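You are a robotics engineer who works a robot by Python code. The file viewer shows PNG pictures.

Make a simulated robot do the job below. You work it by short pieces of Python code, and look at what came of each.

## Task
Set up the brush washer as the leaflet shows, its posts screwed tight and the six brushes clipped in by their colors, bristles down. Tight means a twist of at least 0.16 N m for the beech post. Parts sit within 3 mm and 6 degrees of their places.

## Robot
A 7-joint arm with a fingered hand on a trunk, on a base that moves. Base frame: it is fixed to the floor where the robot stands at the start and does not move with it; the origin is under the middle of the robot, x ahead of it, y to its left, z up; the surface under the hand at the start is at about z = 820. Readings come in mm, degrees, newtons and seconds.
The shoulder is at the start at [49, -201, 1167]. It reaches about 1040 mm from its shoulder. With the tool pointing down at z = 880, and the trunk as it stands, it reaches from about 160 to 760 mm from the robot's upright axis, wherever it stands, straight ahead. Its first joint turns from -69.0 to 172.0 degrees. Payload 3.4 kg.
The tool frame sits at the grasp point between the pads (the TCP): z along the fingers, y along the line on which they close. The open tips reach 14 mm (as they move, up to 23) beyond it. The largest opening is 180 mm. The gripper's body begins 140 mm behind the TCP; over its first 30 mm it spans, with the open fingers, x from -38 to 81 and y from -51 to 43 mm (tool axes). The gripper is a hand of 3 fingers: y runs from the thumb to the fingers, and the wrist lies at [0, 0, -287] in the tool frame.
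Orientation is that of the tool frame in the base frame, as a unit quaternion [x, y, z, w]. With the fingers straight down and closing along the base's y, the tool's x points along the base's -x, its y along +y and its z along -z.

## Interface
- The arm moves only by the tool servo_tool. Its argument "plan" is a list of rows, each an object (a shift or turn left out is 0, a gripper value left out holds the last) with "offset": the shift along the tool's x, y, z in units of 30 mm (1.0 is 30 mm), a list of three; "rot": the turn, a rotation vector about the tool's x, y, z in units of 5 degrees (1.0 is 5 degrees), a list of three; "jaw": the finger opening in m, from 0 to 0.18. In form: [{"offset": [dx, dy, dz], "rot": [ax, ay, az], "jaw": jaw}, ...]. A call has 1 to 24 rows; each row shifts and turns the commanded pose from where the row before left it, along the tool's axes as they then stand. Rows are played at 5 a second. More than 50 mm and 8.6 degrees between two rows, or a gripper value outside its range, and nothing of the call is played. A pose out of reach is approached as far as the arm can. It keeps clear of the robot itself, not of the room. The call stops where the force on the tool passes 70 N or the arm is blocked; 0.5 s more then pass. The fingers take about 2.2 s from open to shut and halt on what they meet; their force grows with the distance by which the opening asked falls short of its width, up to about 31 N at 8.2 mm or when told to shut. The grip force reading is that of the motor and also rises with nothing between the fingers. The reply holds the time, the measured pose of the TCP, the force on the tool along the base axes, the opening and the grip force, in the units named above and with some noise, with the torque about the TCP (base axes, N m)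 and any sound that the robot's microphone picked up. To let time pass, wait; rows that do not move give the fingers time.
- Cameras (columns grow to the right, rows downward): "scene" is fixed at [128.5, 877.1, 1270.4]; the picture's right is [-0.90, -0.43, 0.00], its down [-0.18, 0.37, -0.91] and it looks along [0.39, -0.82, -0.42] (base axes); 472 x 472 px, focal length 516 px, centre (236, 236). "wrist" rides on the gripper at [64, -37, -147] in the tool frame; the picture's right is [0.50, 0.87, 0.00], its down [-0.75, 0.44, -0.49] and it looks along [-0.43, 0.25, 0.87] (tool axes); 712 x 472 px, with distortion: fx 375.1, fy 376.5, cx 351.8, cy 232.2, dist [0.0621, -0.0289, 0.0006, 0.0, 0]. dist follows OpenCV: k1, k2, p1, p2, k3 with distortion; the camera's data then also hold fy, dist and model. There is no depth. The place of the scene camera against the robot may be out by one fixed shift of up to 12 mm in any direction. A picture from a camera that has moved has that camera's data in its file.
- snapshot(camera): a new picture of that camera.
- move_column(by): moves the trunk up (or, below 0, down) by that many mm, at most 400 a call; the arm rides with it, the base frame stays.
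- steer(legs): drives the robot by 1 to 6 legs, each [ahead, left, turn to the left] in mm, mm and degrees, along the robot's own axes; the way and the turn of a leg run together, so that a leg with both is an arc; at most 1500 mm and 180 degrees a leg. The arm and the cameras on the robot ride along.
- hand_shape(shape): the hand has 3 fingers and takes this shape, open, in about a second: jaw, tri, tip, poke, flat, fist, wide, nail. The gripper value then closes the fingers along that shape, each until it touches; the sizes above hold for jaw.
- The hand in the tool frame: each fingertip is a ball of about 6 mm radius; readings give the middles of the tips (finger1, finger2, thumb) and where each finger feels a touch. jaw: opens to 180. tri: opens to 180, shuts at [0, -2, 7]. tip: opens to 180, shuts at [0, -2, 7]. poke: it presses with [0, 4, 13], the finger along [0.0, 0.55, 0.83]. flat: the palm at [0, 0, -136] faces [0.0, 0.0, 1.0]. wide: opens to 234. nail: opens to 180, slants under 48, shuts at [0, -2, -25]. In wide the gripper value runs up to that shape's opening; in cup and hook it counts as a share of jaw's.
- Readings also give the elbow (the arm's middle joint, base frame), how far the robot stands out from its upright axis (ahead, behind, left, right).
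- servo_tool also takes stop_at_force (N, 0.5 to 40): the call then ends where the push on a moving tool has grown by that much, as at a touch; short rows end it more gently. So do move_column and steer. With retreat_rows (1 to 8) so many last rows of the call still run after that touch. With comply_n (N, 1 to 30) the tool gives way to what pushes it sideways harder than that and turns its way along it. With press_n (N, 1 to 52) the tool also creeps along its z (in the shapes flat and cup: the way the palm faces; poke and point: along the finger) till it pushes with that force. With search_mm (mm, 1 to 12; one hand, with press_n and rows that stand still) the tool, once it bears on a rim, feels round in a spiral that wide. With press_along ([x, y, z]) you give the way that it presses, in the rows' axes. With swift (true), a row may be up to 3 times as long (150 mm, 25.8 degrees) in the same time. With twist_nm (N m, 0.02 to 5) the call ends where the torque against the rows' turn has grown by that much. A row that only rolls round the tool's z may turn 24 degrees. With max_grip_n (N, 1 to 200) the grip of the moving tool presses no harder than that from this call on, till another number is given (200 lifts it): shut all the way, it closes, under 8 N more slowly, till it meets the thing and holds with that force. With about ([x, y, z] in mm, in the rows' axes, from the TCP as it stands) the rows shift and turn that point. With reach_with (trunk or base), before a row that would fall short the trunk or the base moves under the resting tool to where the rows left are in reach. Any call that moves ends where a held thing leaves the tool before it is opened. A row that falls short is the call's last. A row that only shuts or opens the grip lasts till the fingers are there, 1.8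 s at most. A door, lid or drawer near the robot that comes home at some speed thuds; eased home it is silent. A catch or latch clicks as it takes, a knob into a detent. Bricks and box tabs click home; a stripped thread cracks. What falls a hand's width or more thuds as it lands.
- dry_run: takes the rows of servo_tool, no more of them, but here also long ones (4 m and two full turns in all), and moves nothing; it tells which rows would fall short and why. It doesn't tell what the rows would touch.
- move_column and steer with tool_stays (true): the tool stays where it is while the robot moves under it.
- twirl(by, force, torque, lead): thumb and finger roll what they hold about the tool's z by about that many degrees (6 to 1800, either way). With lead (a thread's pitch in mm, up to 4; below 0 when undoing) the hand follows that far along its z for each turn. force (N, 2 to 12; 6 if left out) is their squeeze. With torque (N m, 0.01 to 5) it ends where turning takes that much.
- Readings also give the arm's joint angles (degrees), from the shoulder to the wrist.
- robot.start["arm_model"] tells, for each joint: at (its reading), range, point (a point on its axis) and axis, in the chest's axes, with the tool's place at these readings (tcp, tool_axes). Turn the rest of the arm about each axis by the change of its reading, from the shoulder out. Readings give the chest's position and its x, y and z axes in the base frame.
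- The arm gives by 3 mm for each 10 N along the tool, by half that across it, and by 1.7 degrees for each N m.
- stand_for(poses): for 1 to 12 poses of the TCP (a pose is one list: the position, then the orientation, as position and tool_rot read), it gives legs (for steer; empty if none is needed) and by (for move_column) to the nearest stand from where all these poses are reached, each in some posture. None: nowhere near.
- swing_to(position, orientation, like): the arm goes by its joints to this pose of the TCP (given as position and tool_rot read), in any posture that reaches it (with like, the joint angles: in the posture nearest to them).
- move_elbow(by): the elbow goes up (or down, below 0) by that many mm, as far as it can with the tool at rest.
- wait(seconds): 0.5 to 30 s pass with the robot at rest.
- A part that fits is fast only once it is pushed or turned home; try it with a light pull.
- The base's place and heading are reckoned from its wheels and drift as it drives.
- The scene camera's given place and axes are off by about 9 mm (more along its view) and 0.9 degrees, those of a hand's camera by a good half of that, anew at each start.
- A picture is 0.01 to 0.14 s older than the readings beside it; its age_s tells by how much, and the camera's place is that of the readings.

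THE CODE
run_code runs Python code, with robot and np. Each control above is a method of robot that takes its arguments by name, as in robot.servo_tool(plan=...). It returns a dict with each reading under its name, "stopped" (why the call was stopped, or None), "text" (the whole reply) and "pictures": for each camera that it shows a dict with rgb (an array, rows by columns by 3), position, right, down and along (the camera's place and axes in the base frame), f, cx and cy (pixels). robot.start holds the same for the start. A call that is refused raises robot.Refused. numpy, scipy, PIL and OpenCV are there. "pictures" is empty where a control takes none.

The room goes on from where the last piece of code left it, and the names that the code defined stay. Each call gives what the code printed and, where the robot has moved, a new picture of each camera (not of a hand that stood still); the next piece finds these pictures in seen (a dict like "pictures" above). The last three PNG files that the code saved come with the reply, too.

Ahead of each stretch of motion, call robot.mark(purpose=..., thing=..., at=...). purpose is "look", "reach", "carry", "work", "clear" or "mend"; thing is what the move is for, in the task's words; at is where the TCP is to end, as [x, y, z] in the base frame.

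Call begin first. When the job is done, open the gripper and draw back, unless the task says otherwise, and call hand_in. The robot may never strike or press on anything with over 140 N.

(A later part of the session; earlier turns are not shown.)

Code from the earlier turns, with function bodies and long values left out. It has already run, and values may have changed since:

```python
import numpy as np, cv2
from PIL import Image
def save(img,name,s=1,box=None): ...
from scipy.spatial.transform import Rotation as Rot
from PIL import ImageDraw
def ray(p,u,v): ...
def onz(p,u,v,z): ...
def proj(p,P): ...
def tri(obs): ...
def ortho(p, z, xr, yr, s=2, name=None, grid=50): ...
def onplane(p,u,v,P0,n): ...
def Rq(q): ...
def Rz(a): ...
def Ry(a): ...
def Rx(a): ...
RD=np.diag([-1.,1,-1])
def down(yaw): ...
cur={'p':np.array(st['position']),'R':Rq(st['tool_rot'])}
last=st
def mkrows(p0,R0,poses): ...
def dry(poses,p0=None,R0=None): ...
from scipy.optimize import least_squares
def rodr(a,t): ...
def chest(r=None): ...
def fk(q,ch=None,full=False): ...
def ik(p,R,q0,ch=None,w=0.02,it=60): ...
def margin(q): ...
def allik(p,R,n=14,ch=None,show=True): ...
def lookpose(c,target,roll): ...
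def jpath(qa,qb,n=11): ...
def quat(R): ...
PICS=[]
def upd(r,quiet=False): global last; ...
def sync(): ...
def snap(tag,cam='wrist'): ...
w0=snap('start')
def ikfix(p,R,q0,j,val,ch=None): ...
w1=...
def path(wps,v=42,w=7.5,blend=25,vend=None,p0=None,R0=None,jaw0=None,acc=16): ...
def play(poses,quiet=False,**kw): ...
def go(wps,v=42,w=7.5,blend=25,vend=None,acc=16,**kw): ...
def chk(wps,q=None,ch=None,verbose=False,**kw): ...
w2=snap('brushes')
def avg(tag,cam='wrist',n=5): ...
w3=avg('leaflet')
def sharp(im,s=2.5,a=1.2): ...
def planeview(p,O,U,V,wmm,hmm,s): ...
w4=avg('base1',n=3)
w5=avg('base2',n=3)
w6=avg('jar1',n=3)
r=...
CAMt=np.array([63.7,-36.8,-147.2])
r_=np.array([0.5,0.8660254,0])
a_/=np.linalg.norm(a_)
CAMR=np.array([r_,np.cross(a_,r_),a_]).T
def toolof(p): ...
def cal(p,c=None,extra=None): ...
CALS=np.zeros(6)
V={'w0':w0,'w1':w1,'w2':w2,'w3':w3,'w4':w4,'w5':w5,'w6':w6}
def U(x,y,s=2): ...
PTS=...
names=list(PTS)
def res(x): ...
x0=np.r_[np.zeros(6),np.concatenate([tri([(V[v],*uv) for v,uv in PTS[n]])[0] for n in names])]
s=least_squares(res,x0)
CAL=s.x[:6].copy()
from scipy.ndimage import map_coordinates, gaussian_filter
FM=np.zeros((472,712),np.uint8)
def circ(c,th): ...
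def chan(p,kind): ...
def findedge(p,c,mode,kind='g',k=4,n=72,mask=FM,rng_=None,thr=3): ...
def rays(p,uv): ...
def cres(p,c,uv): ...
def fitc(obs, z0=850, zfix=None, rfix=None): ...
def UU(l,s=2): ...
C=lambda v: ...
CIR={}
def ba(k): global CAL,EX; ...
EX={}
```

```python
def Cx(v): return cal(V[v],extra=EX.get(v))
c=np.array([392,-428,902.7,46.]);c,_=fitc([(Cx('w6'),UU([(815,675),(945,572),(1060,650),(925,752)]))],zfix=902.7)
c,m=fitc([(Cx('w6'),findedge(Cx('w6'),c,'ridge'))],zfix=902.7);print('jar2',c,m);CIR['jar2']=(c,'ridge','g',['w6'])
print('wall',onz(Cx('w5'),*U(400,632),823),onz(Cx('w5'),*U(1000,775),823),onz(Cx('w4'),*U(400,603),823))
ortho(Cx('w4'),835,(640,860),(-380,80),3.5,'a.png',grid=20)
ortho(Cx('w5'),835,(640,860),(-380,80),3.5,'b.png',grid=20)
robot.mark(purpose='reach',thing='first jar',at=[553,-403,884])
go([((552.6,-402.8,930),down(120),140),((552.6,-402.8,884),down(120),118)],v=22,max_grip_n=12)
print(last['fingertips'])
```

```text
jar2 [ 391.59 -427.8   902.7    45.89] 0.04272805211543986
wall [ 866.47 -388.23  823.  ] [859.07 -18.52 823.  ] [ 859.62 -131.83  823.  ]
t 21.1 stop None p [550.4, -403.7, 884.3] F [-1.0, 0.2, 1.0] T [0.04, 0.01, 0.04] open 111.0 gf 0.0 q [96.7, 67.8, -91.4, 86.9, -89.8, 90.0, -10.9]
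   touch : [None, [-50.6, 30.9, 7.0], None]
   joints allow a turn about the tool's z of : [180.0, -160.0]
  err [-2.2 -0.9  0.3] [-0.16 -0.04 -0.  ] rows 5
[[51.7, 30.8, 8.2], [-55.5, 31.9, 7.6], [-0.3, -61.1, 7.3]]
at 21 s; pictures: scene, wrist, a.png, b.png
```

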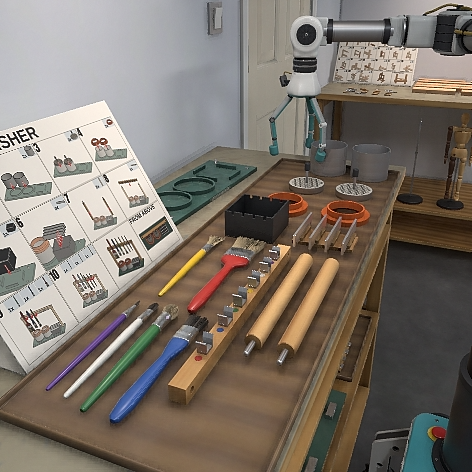

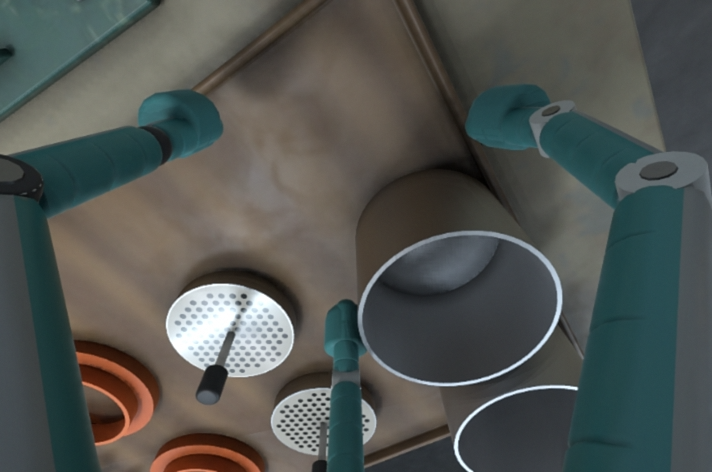

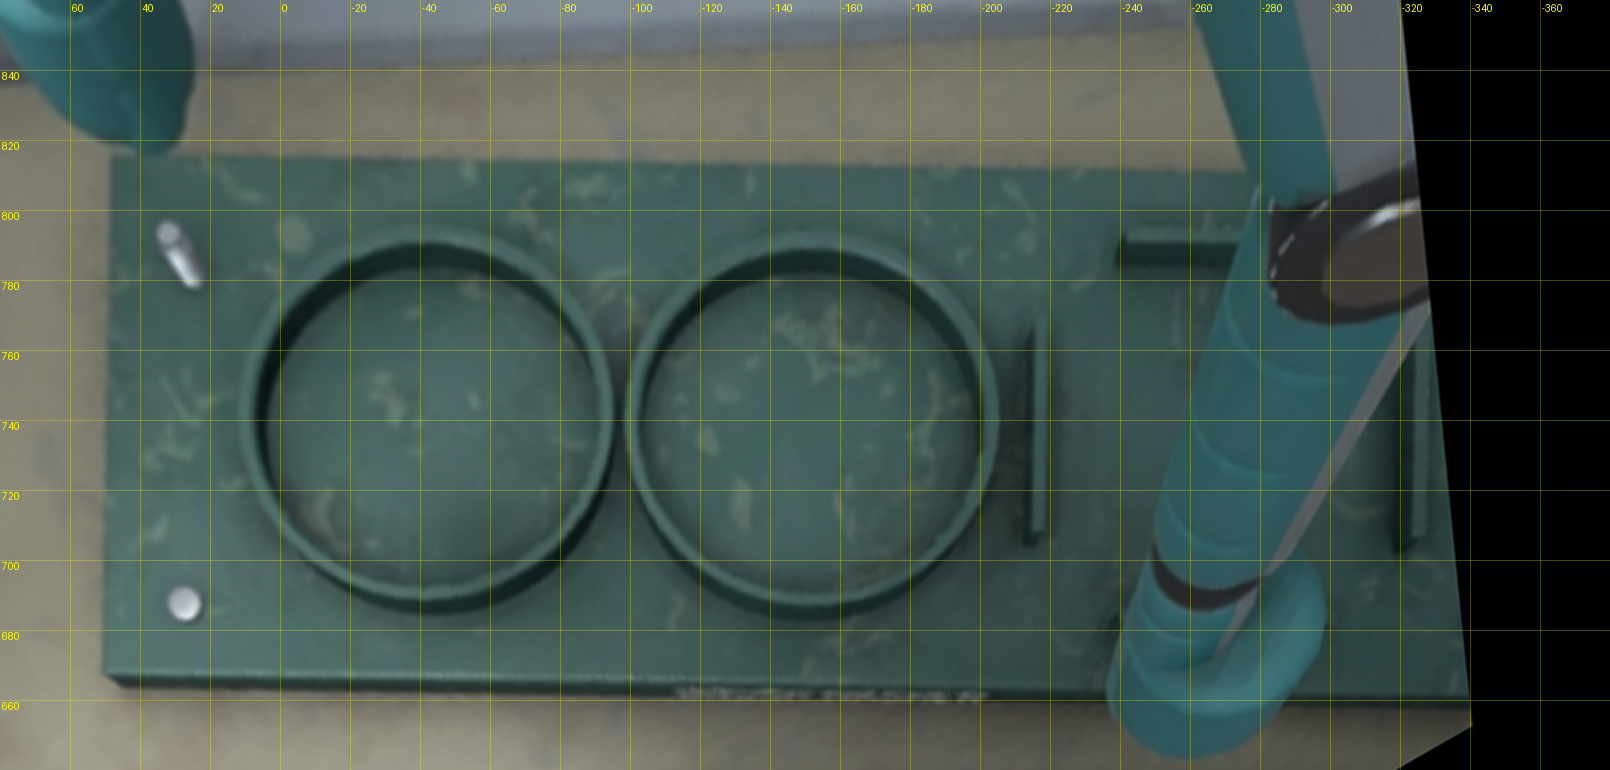

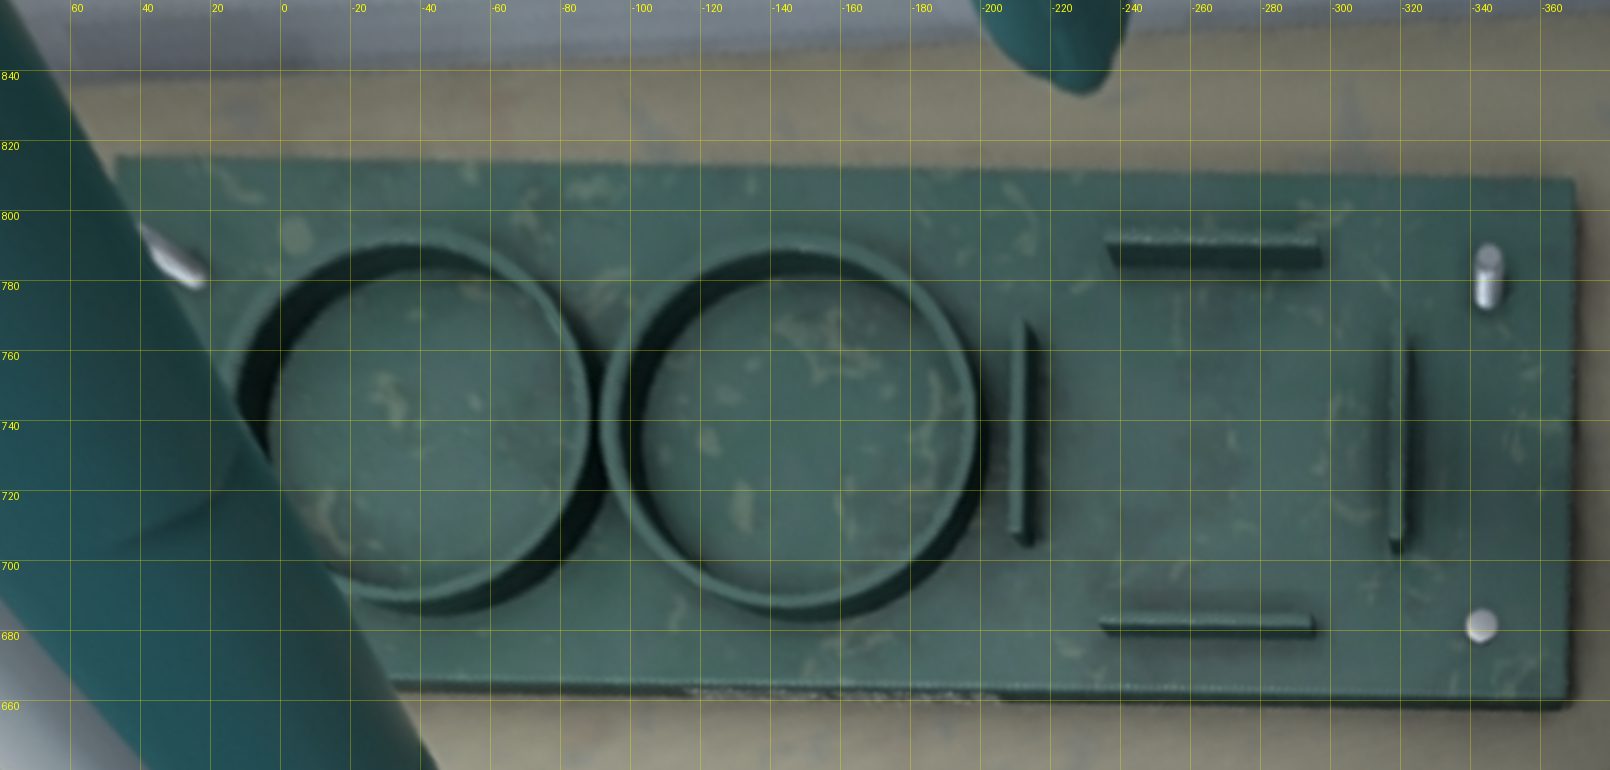

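```python
print(last['text'])
pp=path([((552.6,-402.8,930),down(120),140),((552.6,-402.8,884),down(120),118)],v=22,p0=(556,-416,960),R0=down(120),jaw0=180)
for r_ in mkrows(np.array((556,-416,960.)),down(120),pp):print(np.array(r_['offset']),np.array(r_['rot']),r_.get('jaw'))
w7=avg('jar1b',n=3);s2=avg('scene2','scene',3)
save(w7['rgb'],'a.png',2);save(s2['rgb'],'b.png',6,(220,20,420,220))
print(toolof(w7)[0])
c,_=fitc([(cal(w7),UU([(361,320),(470,234),(560,298),(450,384)],1))],zfix=902.7);print(c)
c,m=fitc([(cal(w7),findedge(cal(w7),c,'ridge',mask=None))],zfix=902.7);print(c,m)
```

```text
time_s: 21.1
position: [550.4, -403.7, 884.3]
tool_rot: [0.866, -0.5, 0.001, 0.001]
force: [-1.0, 0.2, 1.0]
wrist_torque: [0.04, 0.01, 0.04]
opening: 111.0
gripper_force: 0.0
shape: jaw
fingertips: [[51.7, 30.8, 8.2], [-55.5, 31.9, 7.6], [-0.3, -61.1, 7.3]]
touch: [-, [-50.6, 30.9, 7.0], -]
joint angles: [96.7, 67.8, -91.4, 86.9, -89.8, 90.0, -10.9]
elbow: [224.7, -544.4, 1175.4]
joints allow a turn about the tool's z of: [180.0, -160.0]
trunk travel left (down, up): [-275.0, 267.0]
robot x, y, heading: [0.0, -0.7, 0.2]
stands out: [639.0, 256.0, 238.0, 617.0]
chest position: [31.5, -6.5, 1173.4]
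chest axes: [[0.9955, 0.0005, -0.0945], [0.0, 1.0, 0.0056], [0.0945, -0.0056, 0.9955]]
[-0.18 -0.05  0.42] [ 0.  0. -0.] 0.16325944491125863
[-0.16 -0.04  0.6 ] [0. 0. 0.] 0.14024118166423924
[-0.08 -0.02  0.61] [0. 0. 0.] 0.13102616967327957
[-0.01 -0.    0.63] [0. 0. 0.] 0.12195731736909758
[0.   0.   0.28] [0. 0. 0.] 0.118
[ 550.73 -403.79  882.96]
[ 480.26 -424.1   902.7    45.59]
[ 480.62 -423.96  902.7    45.91] 0.4138427537414997
at 21 s; pictures: a.png, b.png
```

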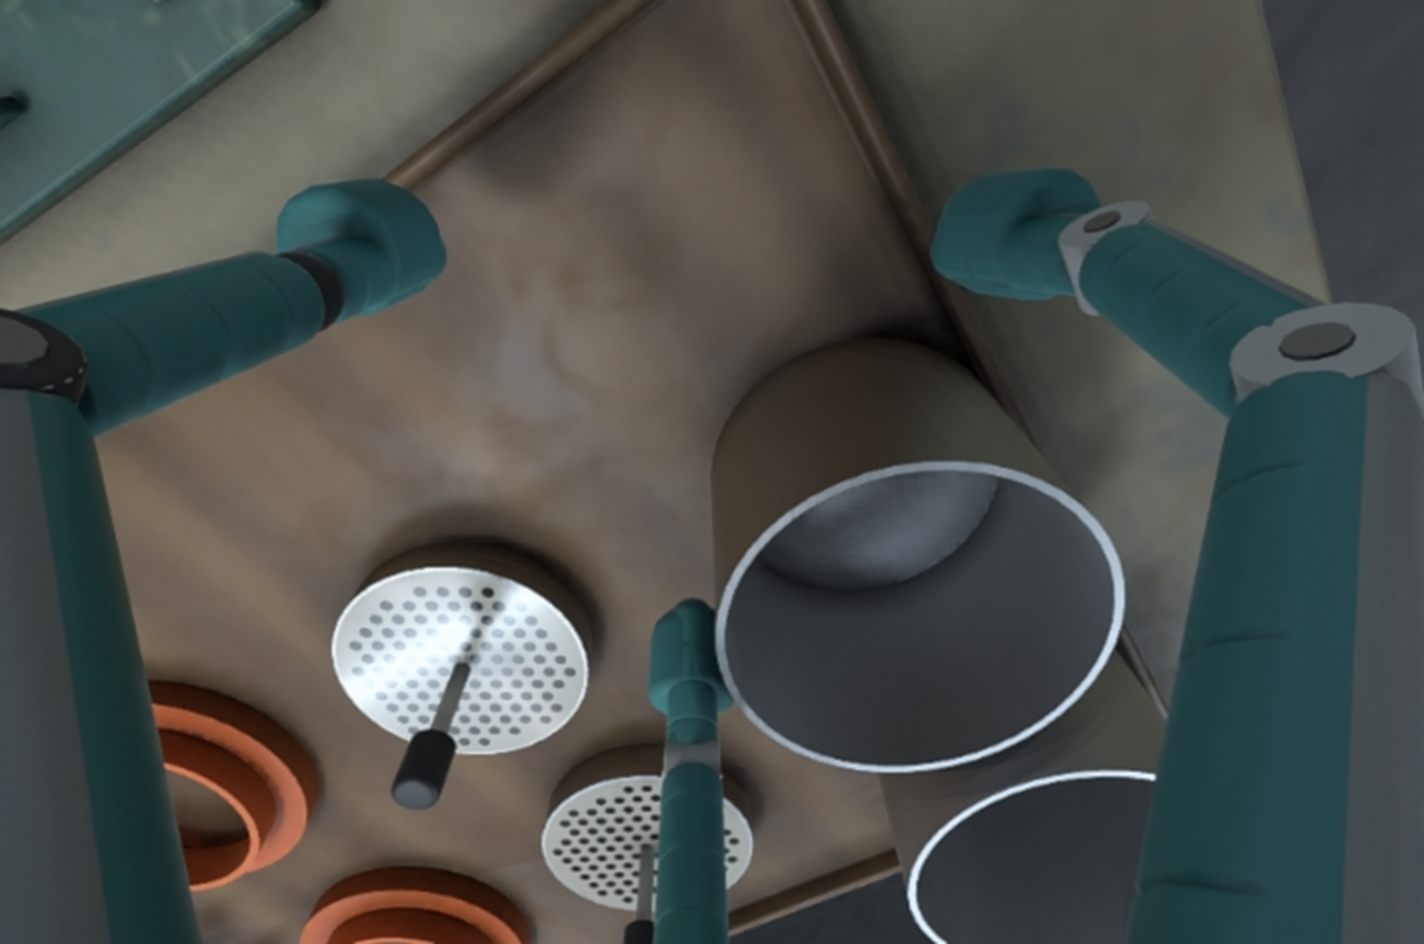

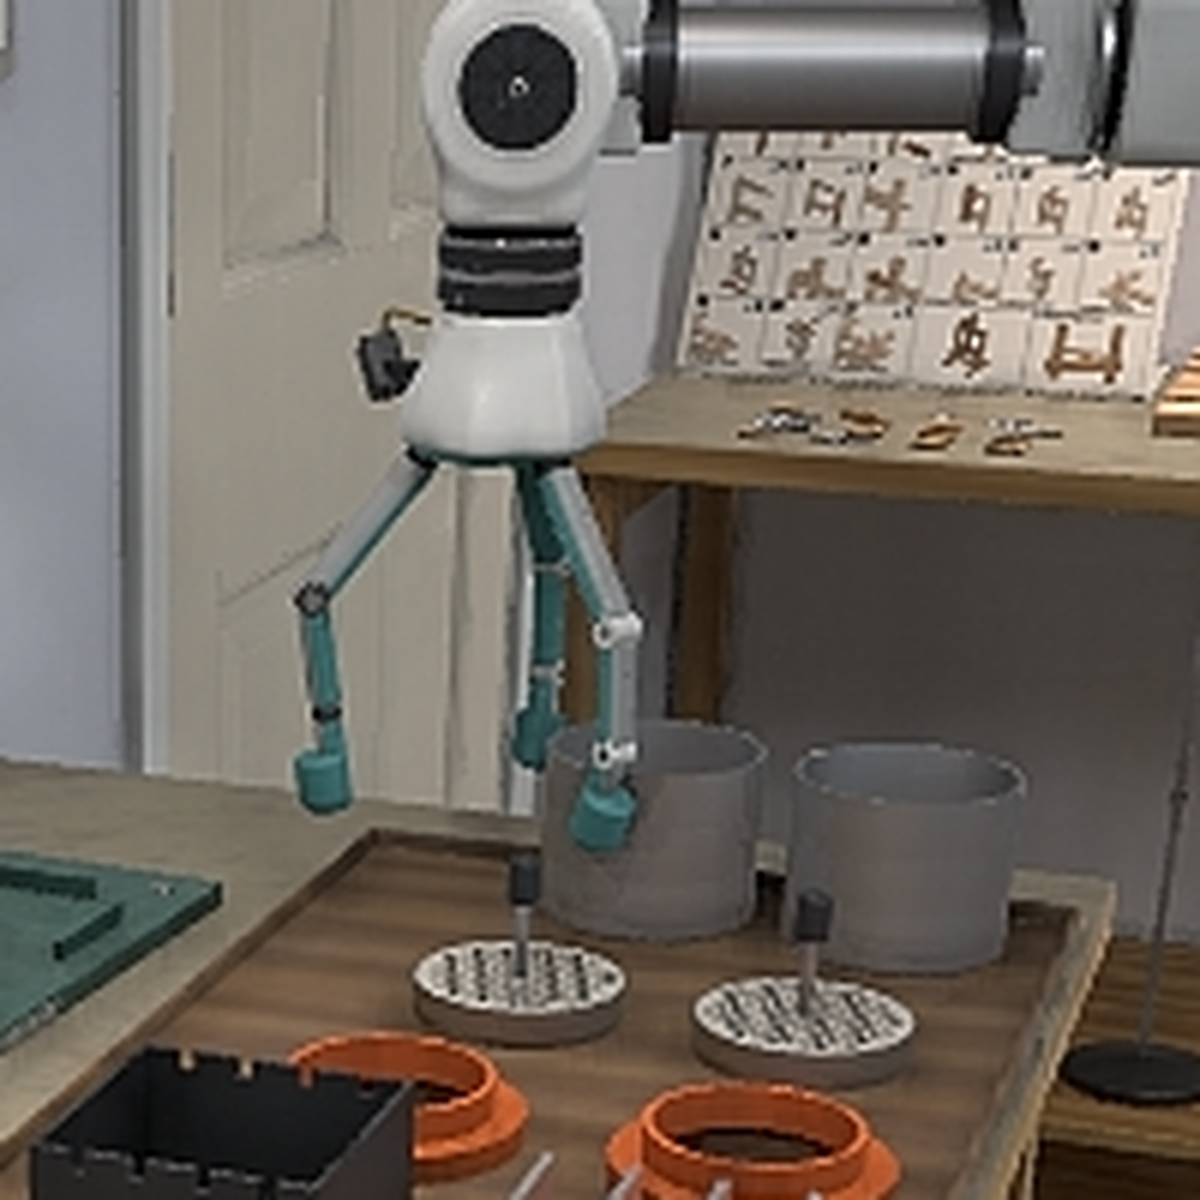

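```python
r=upd(robot.wait(seconds=0.5));print(r['text'])
```

```text
t 21.9 stop None p [550.4, -403.7, 884.4] F [0.0, 0.1, -0.6] T [-0.02, 0.01, 0.04] open 115.9 gf 0.0 q [96.8, 67.9, -91.4, 87.1, -89.8, 89.9, -10.8]
   mean force : [-0.05, -0.33, -0.2]
time_s: 21.9
position: [550.4, -403.7, 884.4]
tool_rot: [0.866, -0.5, 0.001, 0.0]
force: [0.0, 0.1, -0.6]
mean force: [-0.05, -0.33, -0.2]
wrist_torque: [-0.02, 0.01, 0.04]
opening: 115.9
gripper_force: 0.0
shape: jaw
fingertips: [[56.4, 33.4, 6.9], [-56.6, 32.3, 6.8], [0.5, -65.3, 7.3]]
joint angles: [96.8, 67.9, -91.4, 87.1, -89.8, 89.9, -10.8]
elbow: [220.9, -546.0, 1175.1]
trunk travel left (down, up): [-275.0, 267.0]
robot x, y, heading: [0.0, -0.7, 0.2]
stands out: [638.0, 256.0, 238.0, 618.0]
chest position: [31.9, -6.7, 1173.3]
chest axes: [[0.9955, 0.0005, -0.0949], [0.0, 1.0, 0.0057], [0.0949, -0.0056, 0.9955]]
at 22 s; pictures: scene, wrist
```

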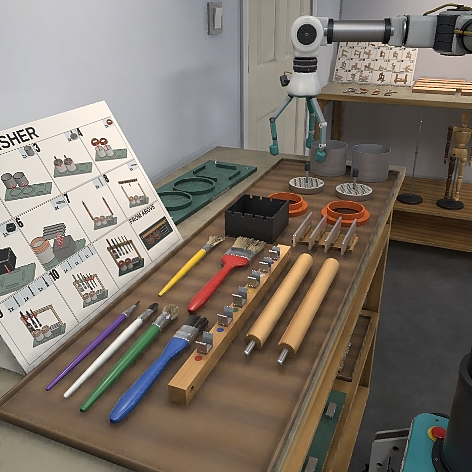

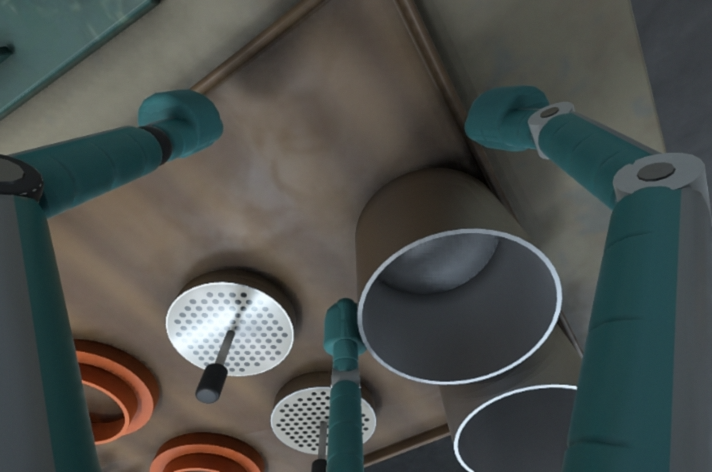

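```python
robot.mark(purpose='mend',thing='first jar',at=[481,-424,884])
go([((553,-401,935),down(120)),((481,-424,945),down(94))],v=30,blend=12)
r=play([(cur['p'],cur['R'],132)]);print(r['fingertips'])
w8=avg('jar1c',n=2);save(w8['rgb'],'a.png',2)
c,m=fitc([(cal(w8),findedge(cal(w8),[480.6,-424,902.7,46],'ridge',mask=None,k=6))],zfix=902.7);print(c,m)
c,m=fitc([(cal(w8),findedge(cal(w8),c,'ridge',mask=None,k=3))],zfix=902.7);print(c,m);J1=c
```

```text
t 23.8 stop None p [479.2, -424.8, 946.0] F [0.7, -0.2, -0.1] T [-0.04, 0.02, 0.02] open 115.9 gf 0.0 q [101.0, 78.1, -86.8, 98.3, -88.1, 98.3, 16.2]
   joints allow a turn about the tool's z of : [150.0, -180.0]
  err [-1.8 -0.8  1. ] [-0.07 -0.25  0.05] rows 7
t 24.5 stop None p [479.7, -425.0, 945.6] F [0.0, -0.1, 0.0] T [0.02, -0.02, 0.01] open 128.7 gf 0.1 q [101.0, 78.0, -86.9, 98.1, -88.1, 98.3, 16.1]
   mean force : [0.11, -0.12, 0.07]
   joints allow a turn about the tool's z of : [150.0, -180.0]
  err [-1.3 -1.   0.6] [-0.16 -0.17  0.13] rows 1
[[61.7, 35.6, 7.8], [-62.0, 36.0, 6.6], [-0.7, -72.3, 6.3]]
[ 482.38 -423.99  902.7    45.98] 0.191341045856449
[ 482.37 -423.99  902.7    45.97] 0.2110953132790826
at 25 s; pictures: scene, wrist, a.png
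```

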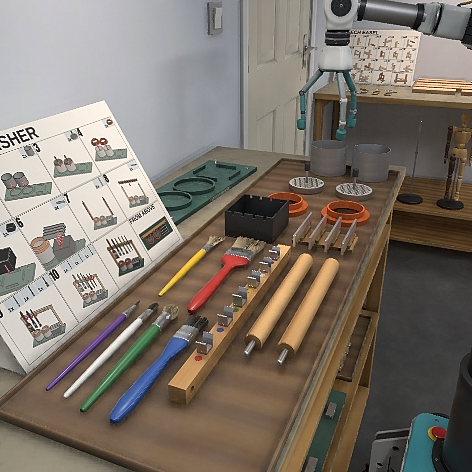

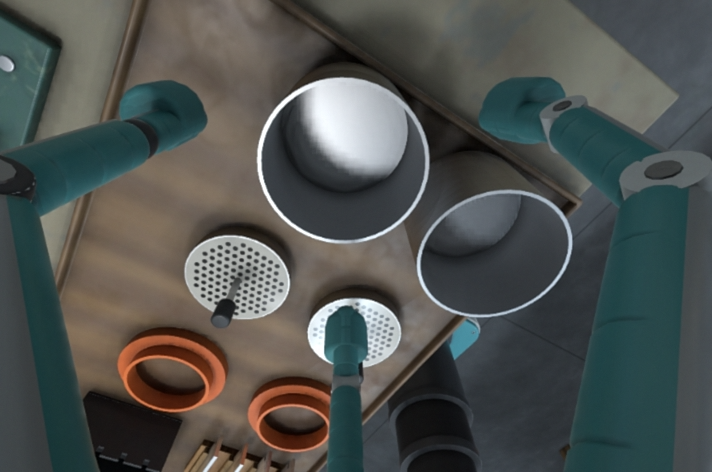

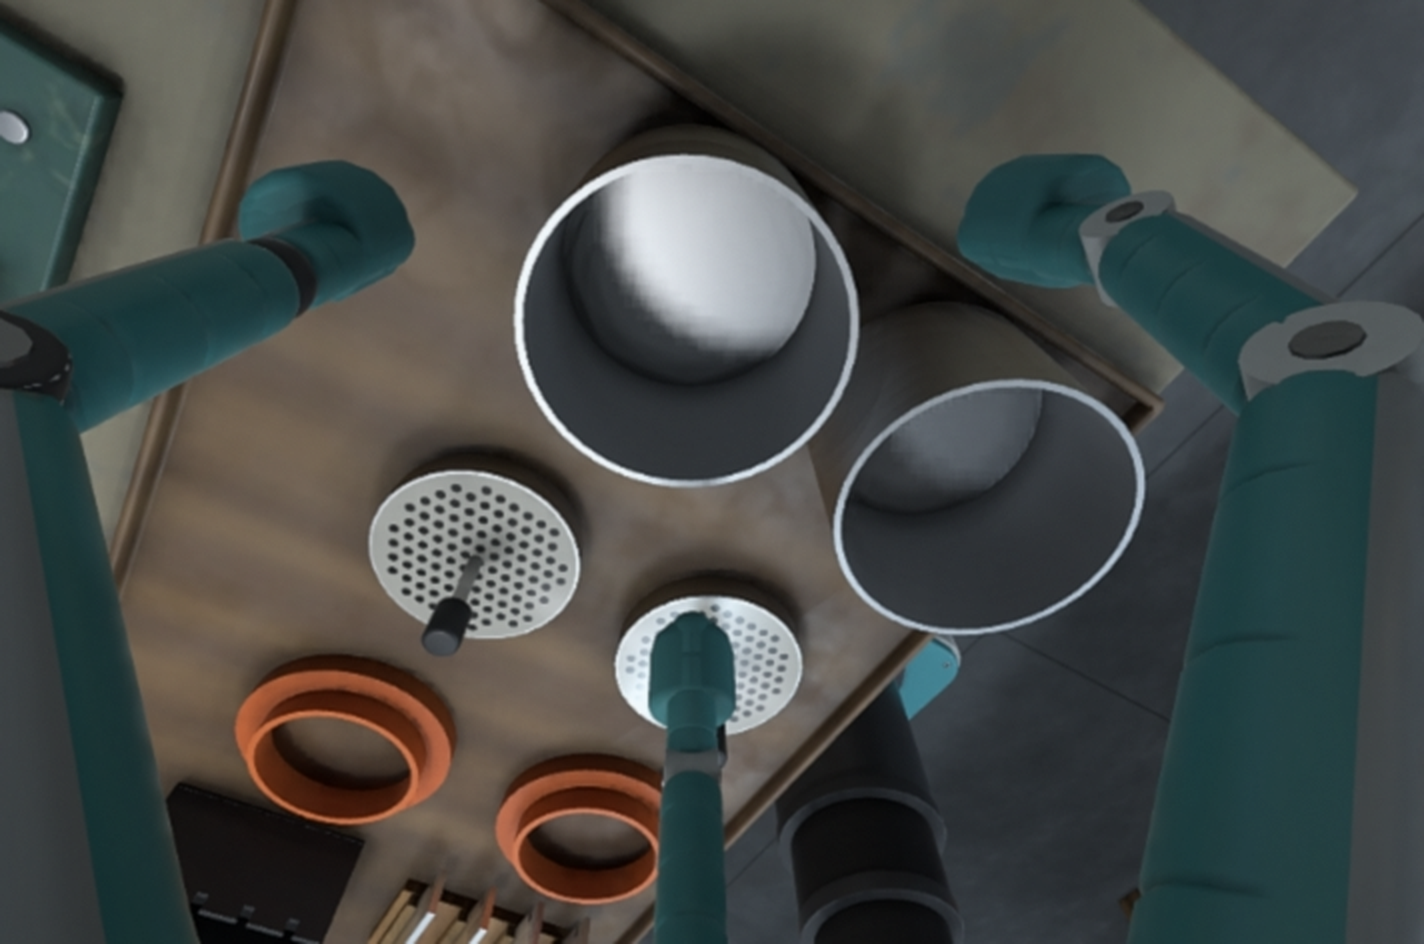

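```python
def overlay(p,pts,name,s=2,box=None,rad=None,lines=None):
    im=Image.fromarray(p['rgb']);box=box or (0,0,im.width,im.height);im=im.crop(box);im=im.resize((int(im.width*s),int(im.height*s)),Image.LANCZOS);D=ImageDraw.Draw(im)
    f=lambda P:((proj(p,P)+.5-np.array(box[:2]))*s)
    for P in pts:
        u,v=f(P);r=2 if rad is None else rad*p['f']/((np.array(P)-p['position'])@p['along'])*s
        D.ellipse([u-r,v-r,u+r,v+r],outline=(255,0,0))
    for L in (lines or []):
        D.line([tuple(x) for x in f(np.array(L,float))],fill=(255,255,0))
    im.save(name)
t,R=toolof(w8);print(t)
tips=[t+R@np.array(x) for x in last['fingertips']]
overlay(cal(w8),tips,'a.png',3,(80,40,620,400),rad=6)
s3=avg('scene3','scene',4);save(sharp(cv2.resize(s3['rgb'][20:170,280:400],None,fx=9,fy=9,interpolation=cv2.INTER_CUBIC),6,.6),'b.png')
```

```text
[ 481.57 -424.35  945.33]
at 25 s; pictures: a.png, b.png
```

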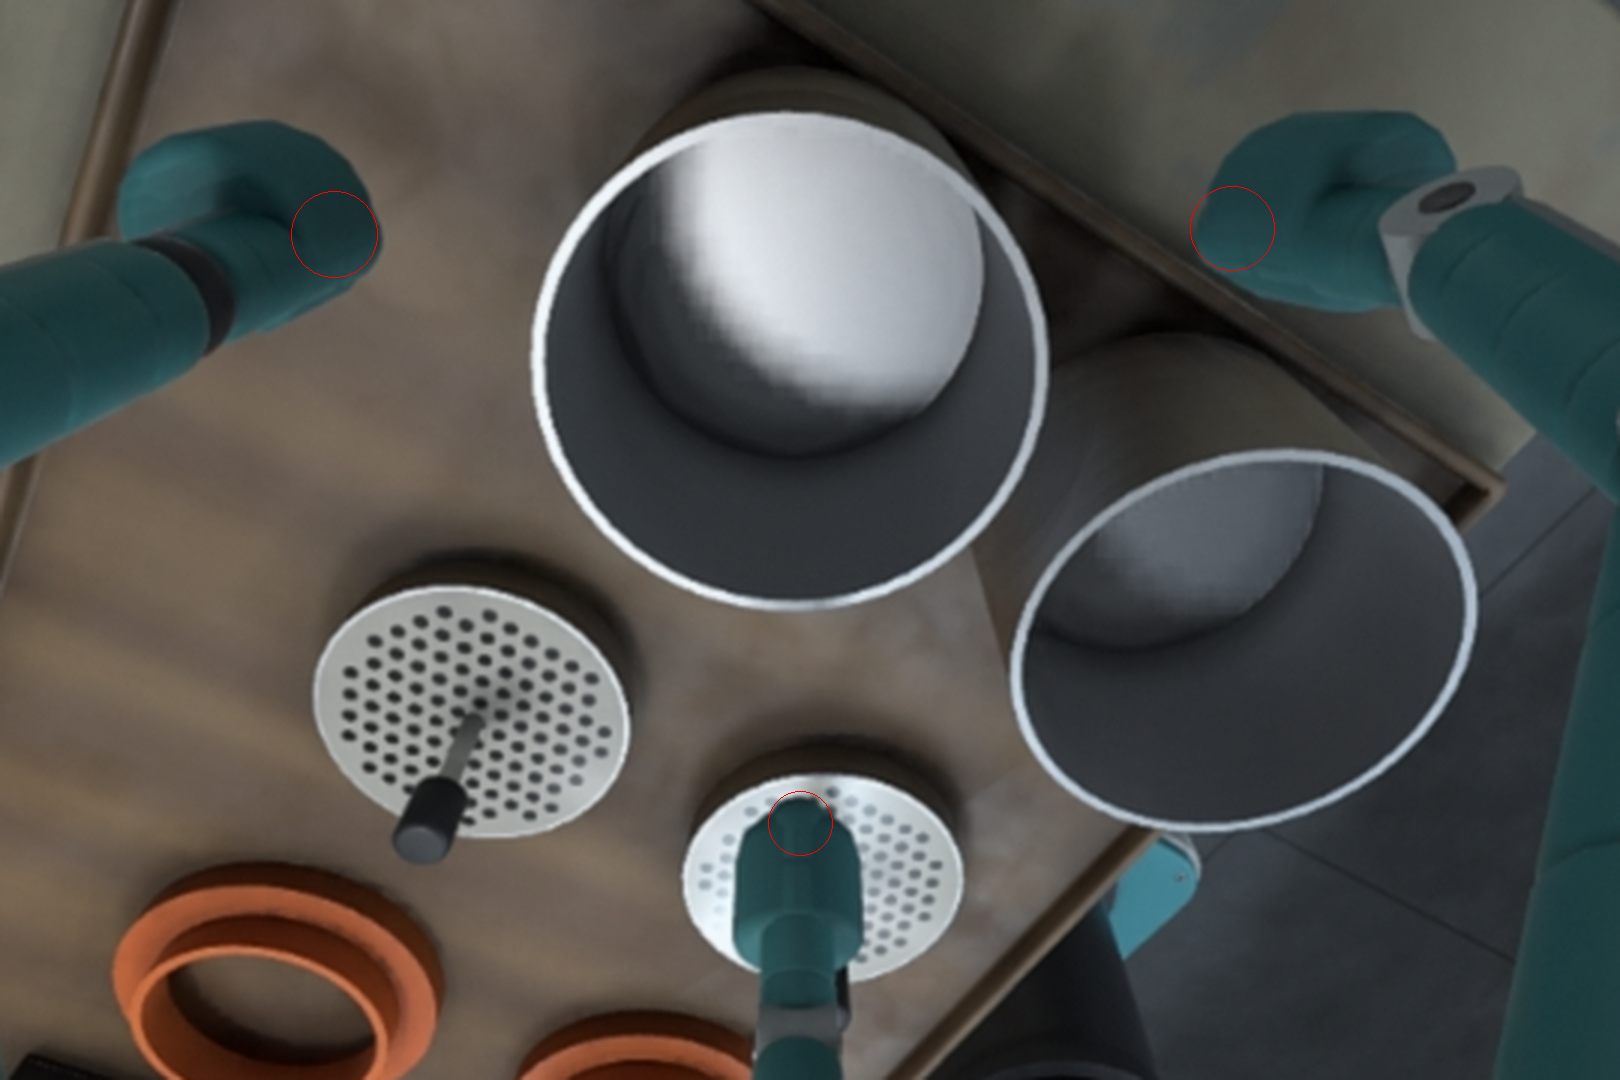

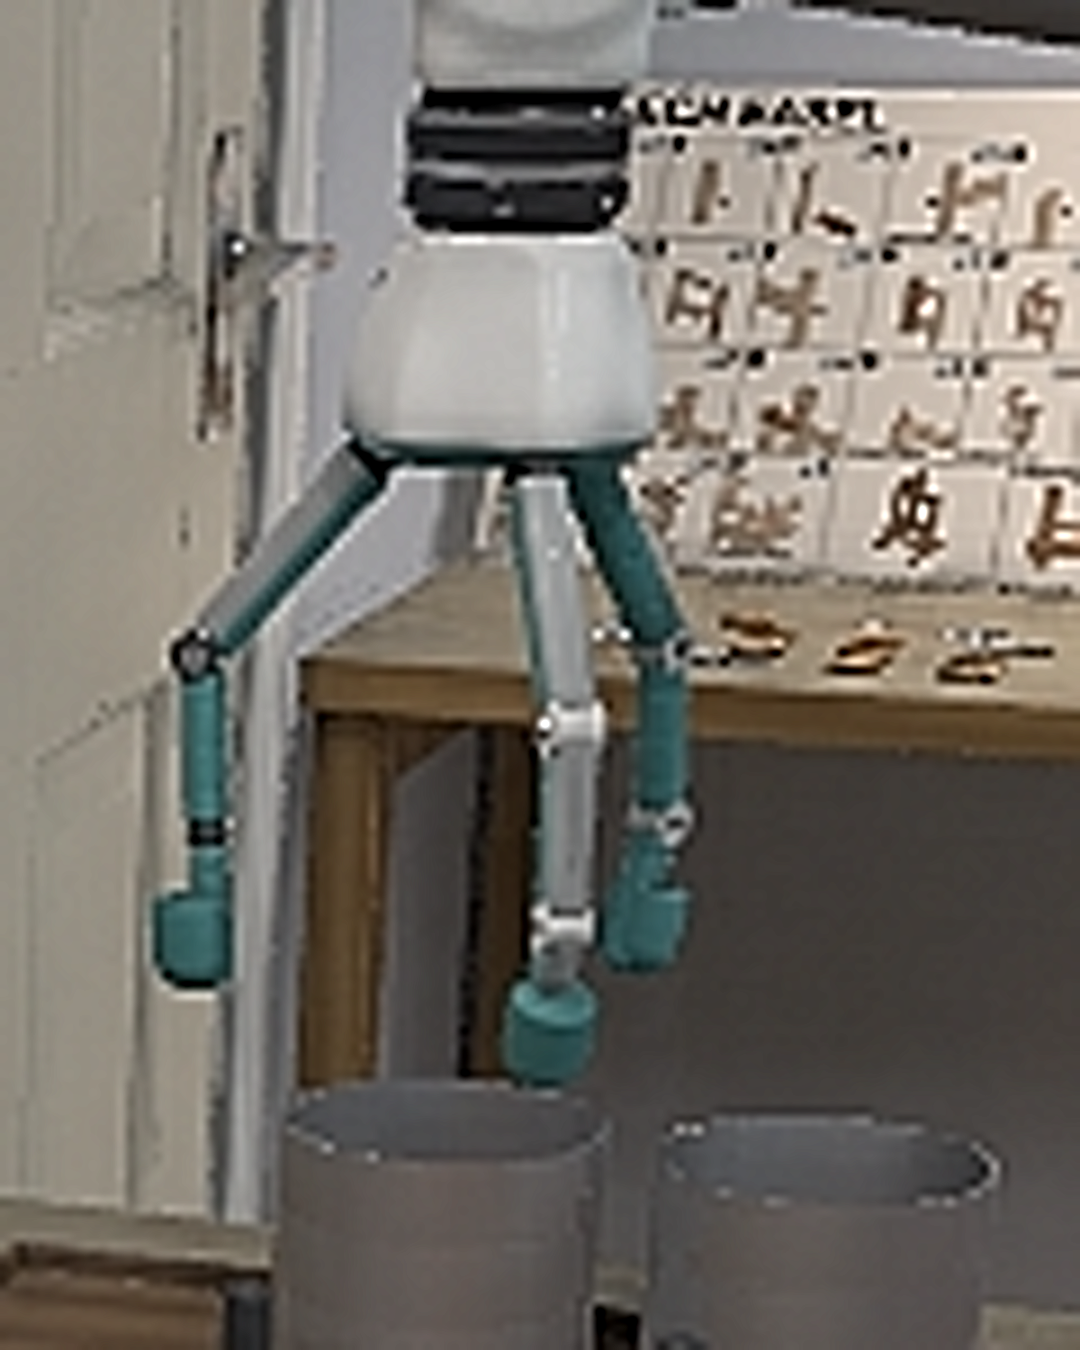

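```python
robot.mark(purpose='reach',thing='first jar',at=[482,-424,884])
go([((482.5,-423.8,884),down(94))],v=18);print(last['fingertips'])
w9=snap('jar1d')
c,m=fitc([(cal(w9),findedge(cal(w9),J1,'ridge',mask=None,k=6))],zfix=902.7);print(c,m,toolof(w9)[0])
if np.linalg.norm(c[:2]-J1[:2])<3:
    r=play([(cur['p'],cur['R'],90)],max_grip_n=12);print(r['fingertips'])
```

```text
t 25.8 stop None p [480.9, -424.1, 884.4] F [0.3, -0.5, 0.3] T [-0.02, -0.01, -0.02] open 128.7 gf 0.0 q [94.9, 78.4, -88.9, 98.7, -90.4, 90.7, 16.0]
   joints allow a turn about the tool's z of : [150.0, -180.0]
  err [-1.6 -0.3  0.4] [-0.08 -0.08  0.13] rows 4
[[61.7, 35.6, 7.8], [-62.0, 36.0, 6.6], [-0.7, -72.3, 6.3]]
[ 480.32 -424.9   902.7    45.99] 0.24398394765116385 [ 480.57 -424.88  883.62]
t 27.1 stop None p [480.7, -424.5, 884.1] F [0.1, 0.3, 0.9] T [0.02, 0.03, -0.01] open 91.1 gf 0.1 q [94.9, 78.5, -88.9, 98.6, -90.4, 90.7, 15.9]
   mean force : [0.04, 0.35, -0.09]
   touch : [[40.5, 23.1, 7.1], [-40.5, 25.1, 6.7], None]
   joints allow a turn about the tool's z of : [150.0, -180.0]
  err [-1.8 -0.7  0.1] [ 0.08 -0.08  0.21] rows 1
[[44.6, 26.4, 7.2], [-46.0, 25.6, 6.3], [-0.4, -53.1, 7.0]]
at 27 s; pictures: scene, wrist
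```

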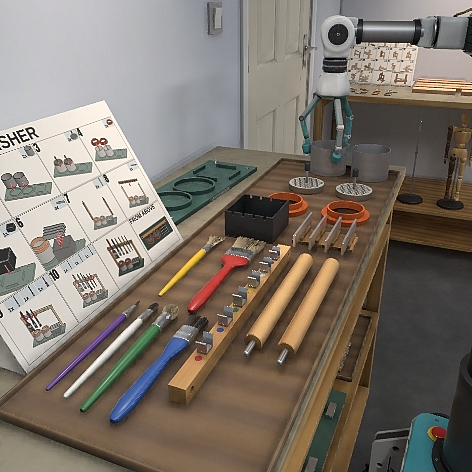

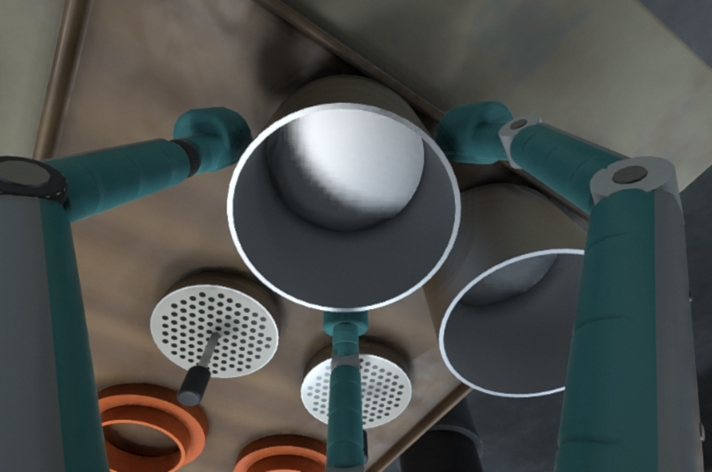

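```python
r=play([(cur['p'],cur['R'],0)],max_grip_n=12);print(r['fingertips'])
robot.mark(purpose='carry',thing='first jar',at=[735.5,-44,895])
wp=[((484,-422,975),down(94)),((560,-380,985),down(80)),((690,-130,960),down(40)),((735.6,-44.3,925),down(30))]
chk(wp)
if r['gripper_force']>5:
    r=go(wp);print(r['fingertips'])
    wa=avg('jar1 over',n=2);save(wa['rgb'],'a.png',2)
```

```text
t 27.9 stop None p [480.8, -424.5, 883.9] F [0.4, 1.3, 0.7] T [-0.02, 0.02, -0.03] open 86.5 gf 11.6 q [94.9, 78.5, -88.9, 98.6, -90.4, 90.7, 15.9]
   mean force : [0.28, 0.11, 0.26]
   touch : [[40.3, 22.6, 7.3], [-41.2, 24.7, 6.8], [0.2, -45.7, 6.8]]
   joints allow a turn about the tool's z of : [150.0, -180.0]
  err [-1.7 -0.7 -0.1] [ 0.08 -0.08  0.21] rows 1
[[43.7, 24.9, 6.7], [-45.0, 26.8, 7.4], [-0.2, -49.1, 6.6]]
chk worst 0.0 margin 13.6 end q [101.13   8.69 -98.76  34.89 -80.33  90.3   85.79]
t 31.7 stop None p [734.7, -42.3, 925.9] F [0.7, 0.4, -1.0] T [0.02, -0.04, 0.0] open 86.3 gf 12.0 q [100.8, 10.2, -93.1, 38.2, -85.2, 92.4, 87.8]
   touch : [[40.3, 24.2, 6.9], [-40.8, 25.4, 6.8], [-0.1, -44.0, 7.0]]
   joints allow a turn about the tool's z of : [80.0, -250.0]
  err [-0.9  2.   0.9] [0.11 0.03 0.02] rows 16
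[[43.1, 26.3, 6.0], [-45.0, 26.8, 7.4], [0.4, -47.6, 7.2]]
at 32 s; pictures: scene, wrist, a.png
```

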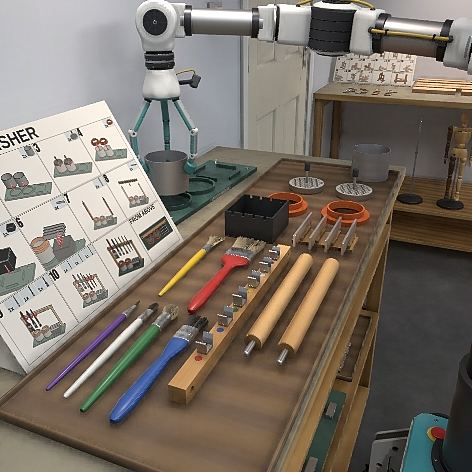

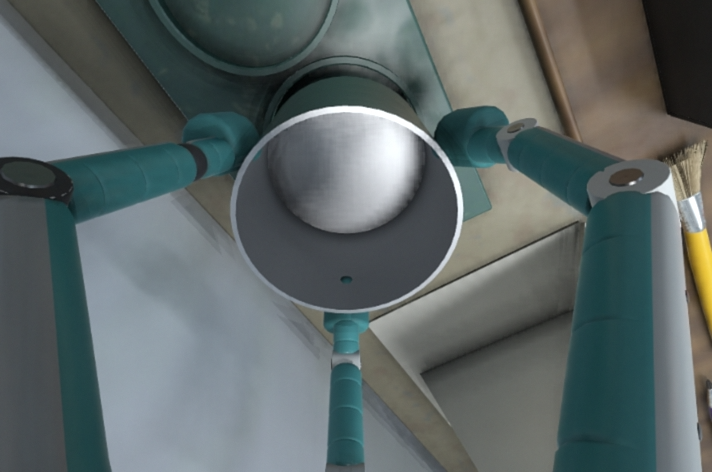

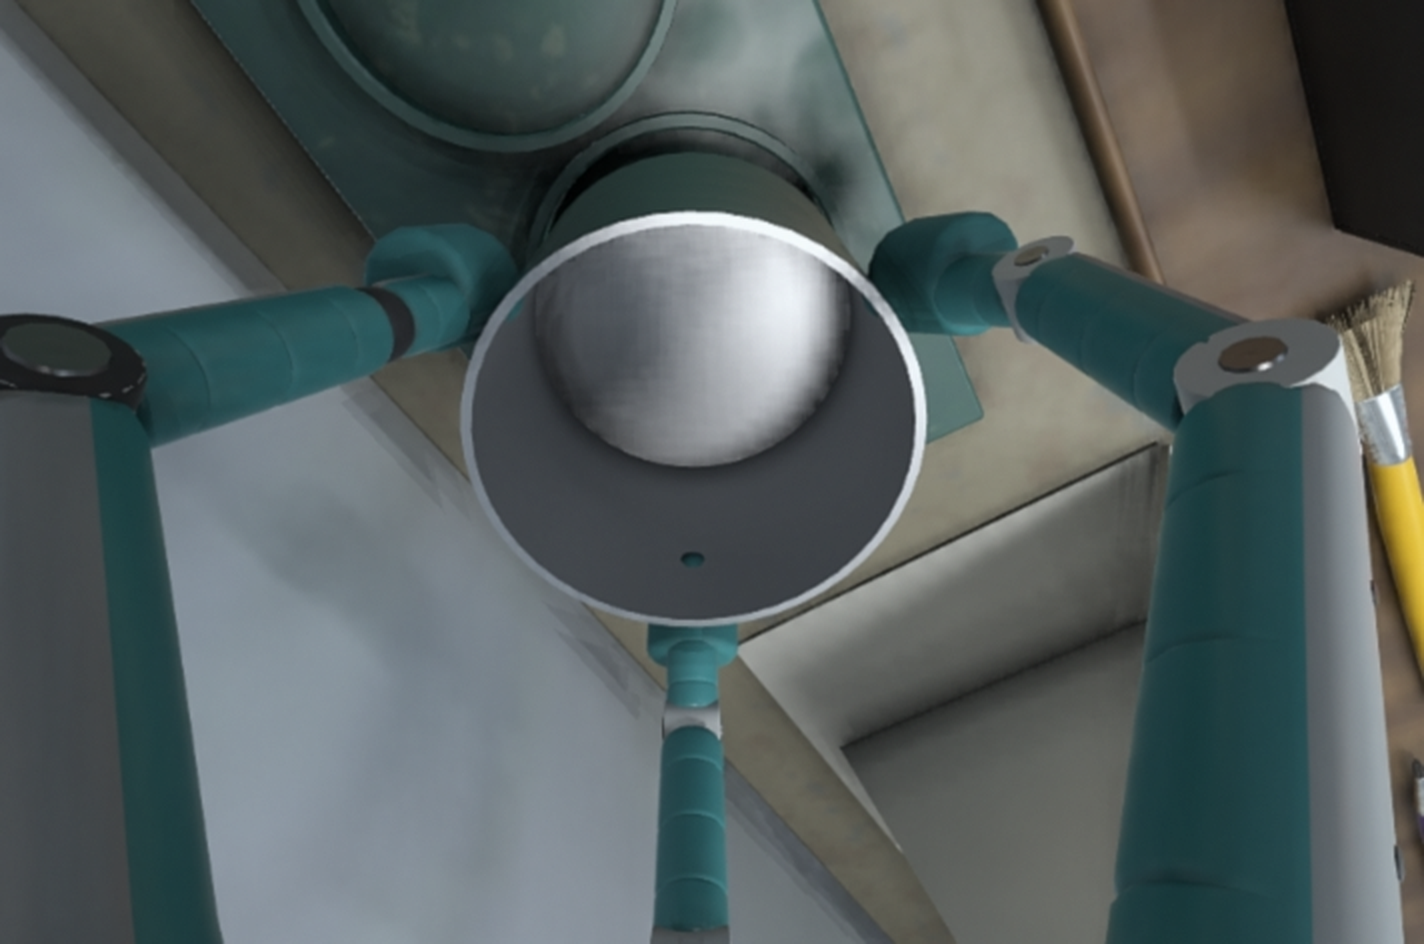

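```python
def showfit(p,items,name,s=2.2,box=None):
    im=Image.fromarray(p['rgb']);box=box or (0,0,im.width,im.height);im=im.crop(box);im=im.resize((int(im.width*s),int(im.height*s)),Image.LANCZOS);D=ImageDraw.Draw(im)
    for c,uv in items:
        if c is not None:
            for u,v in (proj(p,circ(c,np.linspace(0,6.283,90)))+.5-box[:2])*s: D.point((u,v),fill=(255,255,0));D.point((u+1,v),fill=(255,255,0))
        if uv is not None:
            for u,v in (uv+.5-box[:2])*s: D.ellipse([u-1.5,v-1.5,u+1.5,v+1.5],fill=(255,0,0))
    im.save(name)
def cfit(p,c0,mode='ridge',kind='g',zfix=True,rfix=True,k=5,rng_=None,thr=2,mask=None):
    c=np.array(c0,float)
    for kk in (k,2.5,1.5):
        uv=findedge(p,c,mode,kind,k=kk,rng_=rng_,thr=thr,mask=mask,n=80)
        def f(x): return np.r_[cres(p,x,uv),(x[2]-c0[2])*(100 if zfix else 0.001),(x[3]-c0[3])*(100 if rfix else .001)]
        s=least_squares(f,c,loss='cauchy',f_scale=.5);c=s.x
    return c,uv,round(float(np.median(np.abs(s.fun[:-2]))),2)
p=cal(wa);t,R=toolof(wa);print('tool',t)
a=cfit(p,[t[0],t[1],t[2]+18.7,46],zfix=False);print('jar',a[0],a[2])
b=cfit(p,CIR['bL'][0],rng_=(170,310));print('L',b[0],len(b[1]),b[2])
c=cfit(p,CIR['bR'][0],rng_=(0,180));print('R',c[0],len(c[1]),c[2],CIR['bR'][0])
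showfit(p,[a[:2],b[:2],c[:2]],'a.png',4,(140,0,500,320))
```

```text
tool [734.5  -44.35 925.16]
jar [733.86 -43.23 944.52  46.  ] 0.26
L [734.85 -44.46 843.81  49.72] 70 0.13
R [ 734.45 -151.37  843.32   49.81] 51 0.2 [ 734.02 -150.99  843.32   49.81]
at 32 s; pictures: a.png
```

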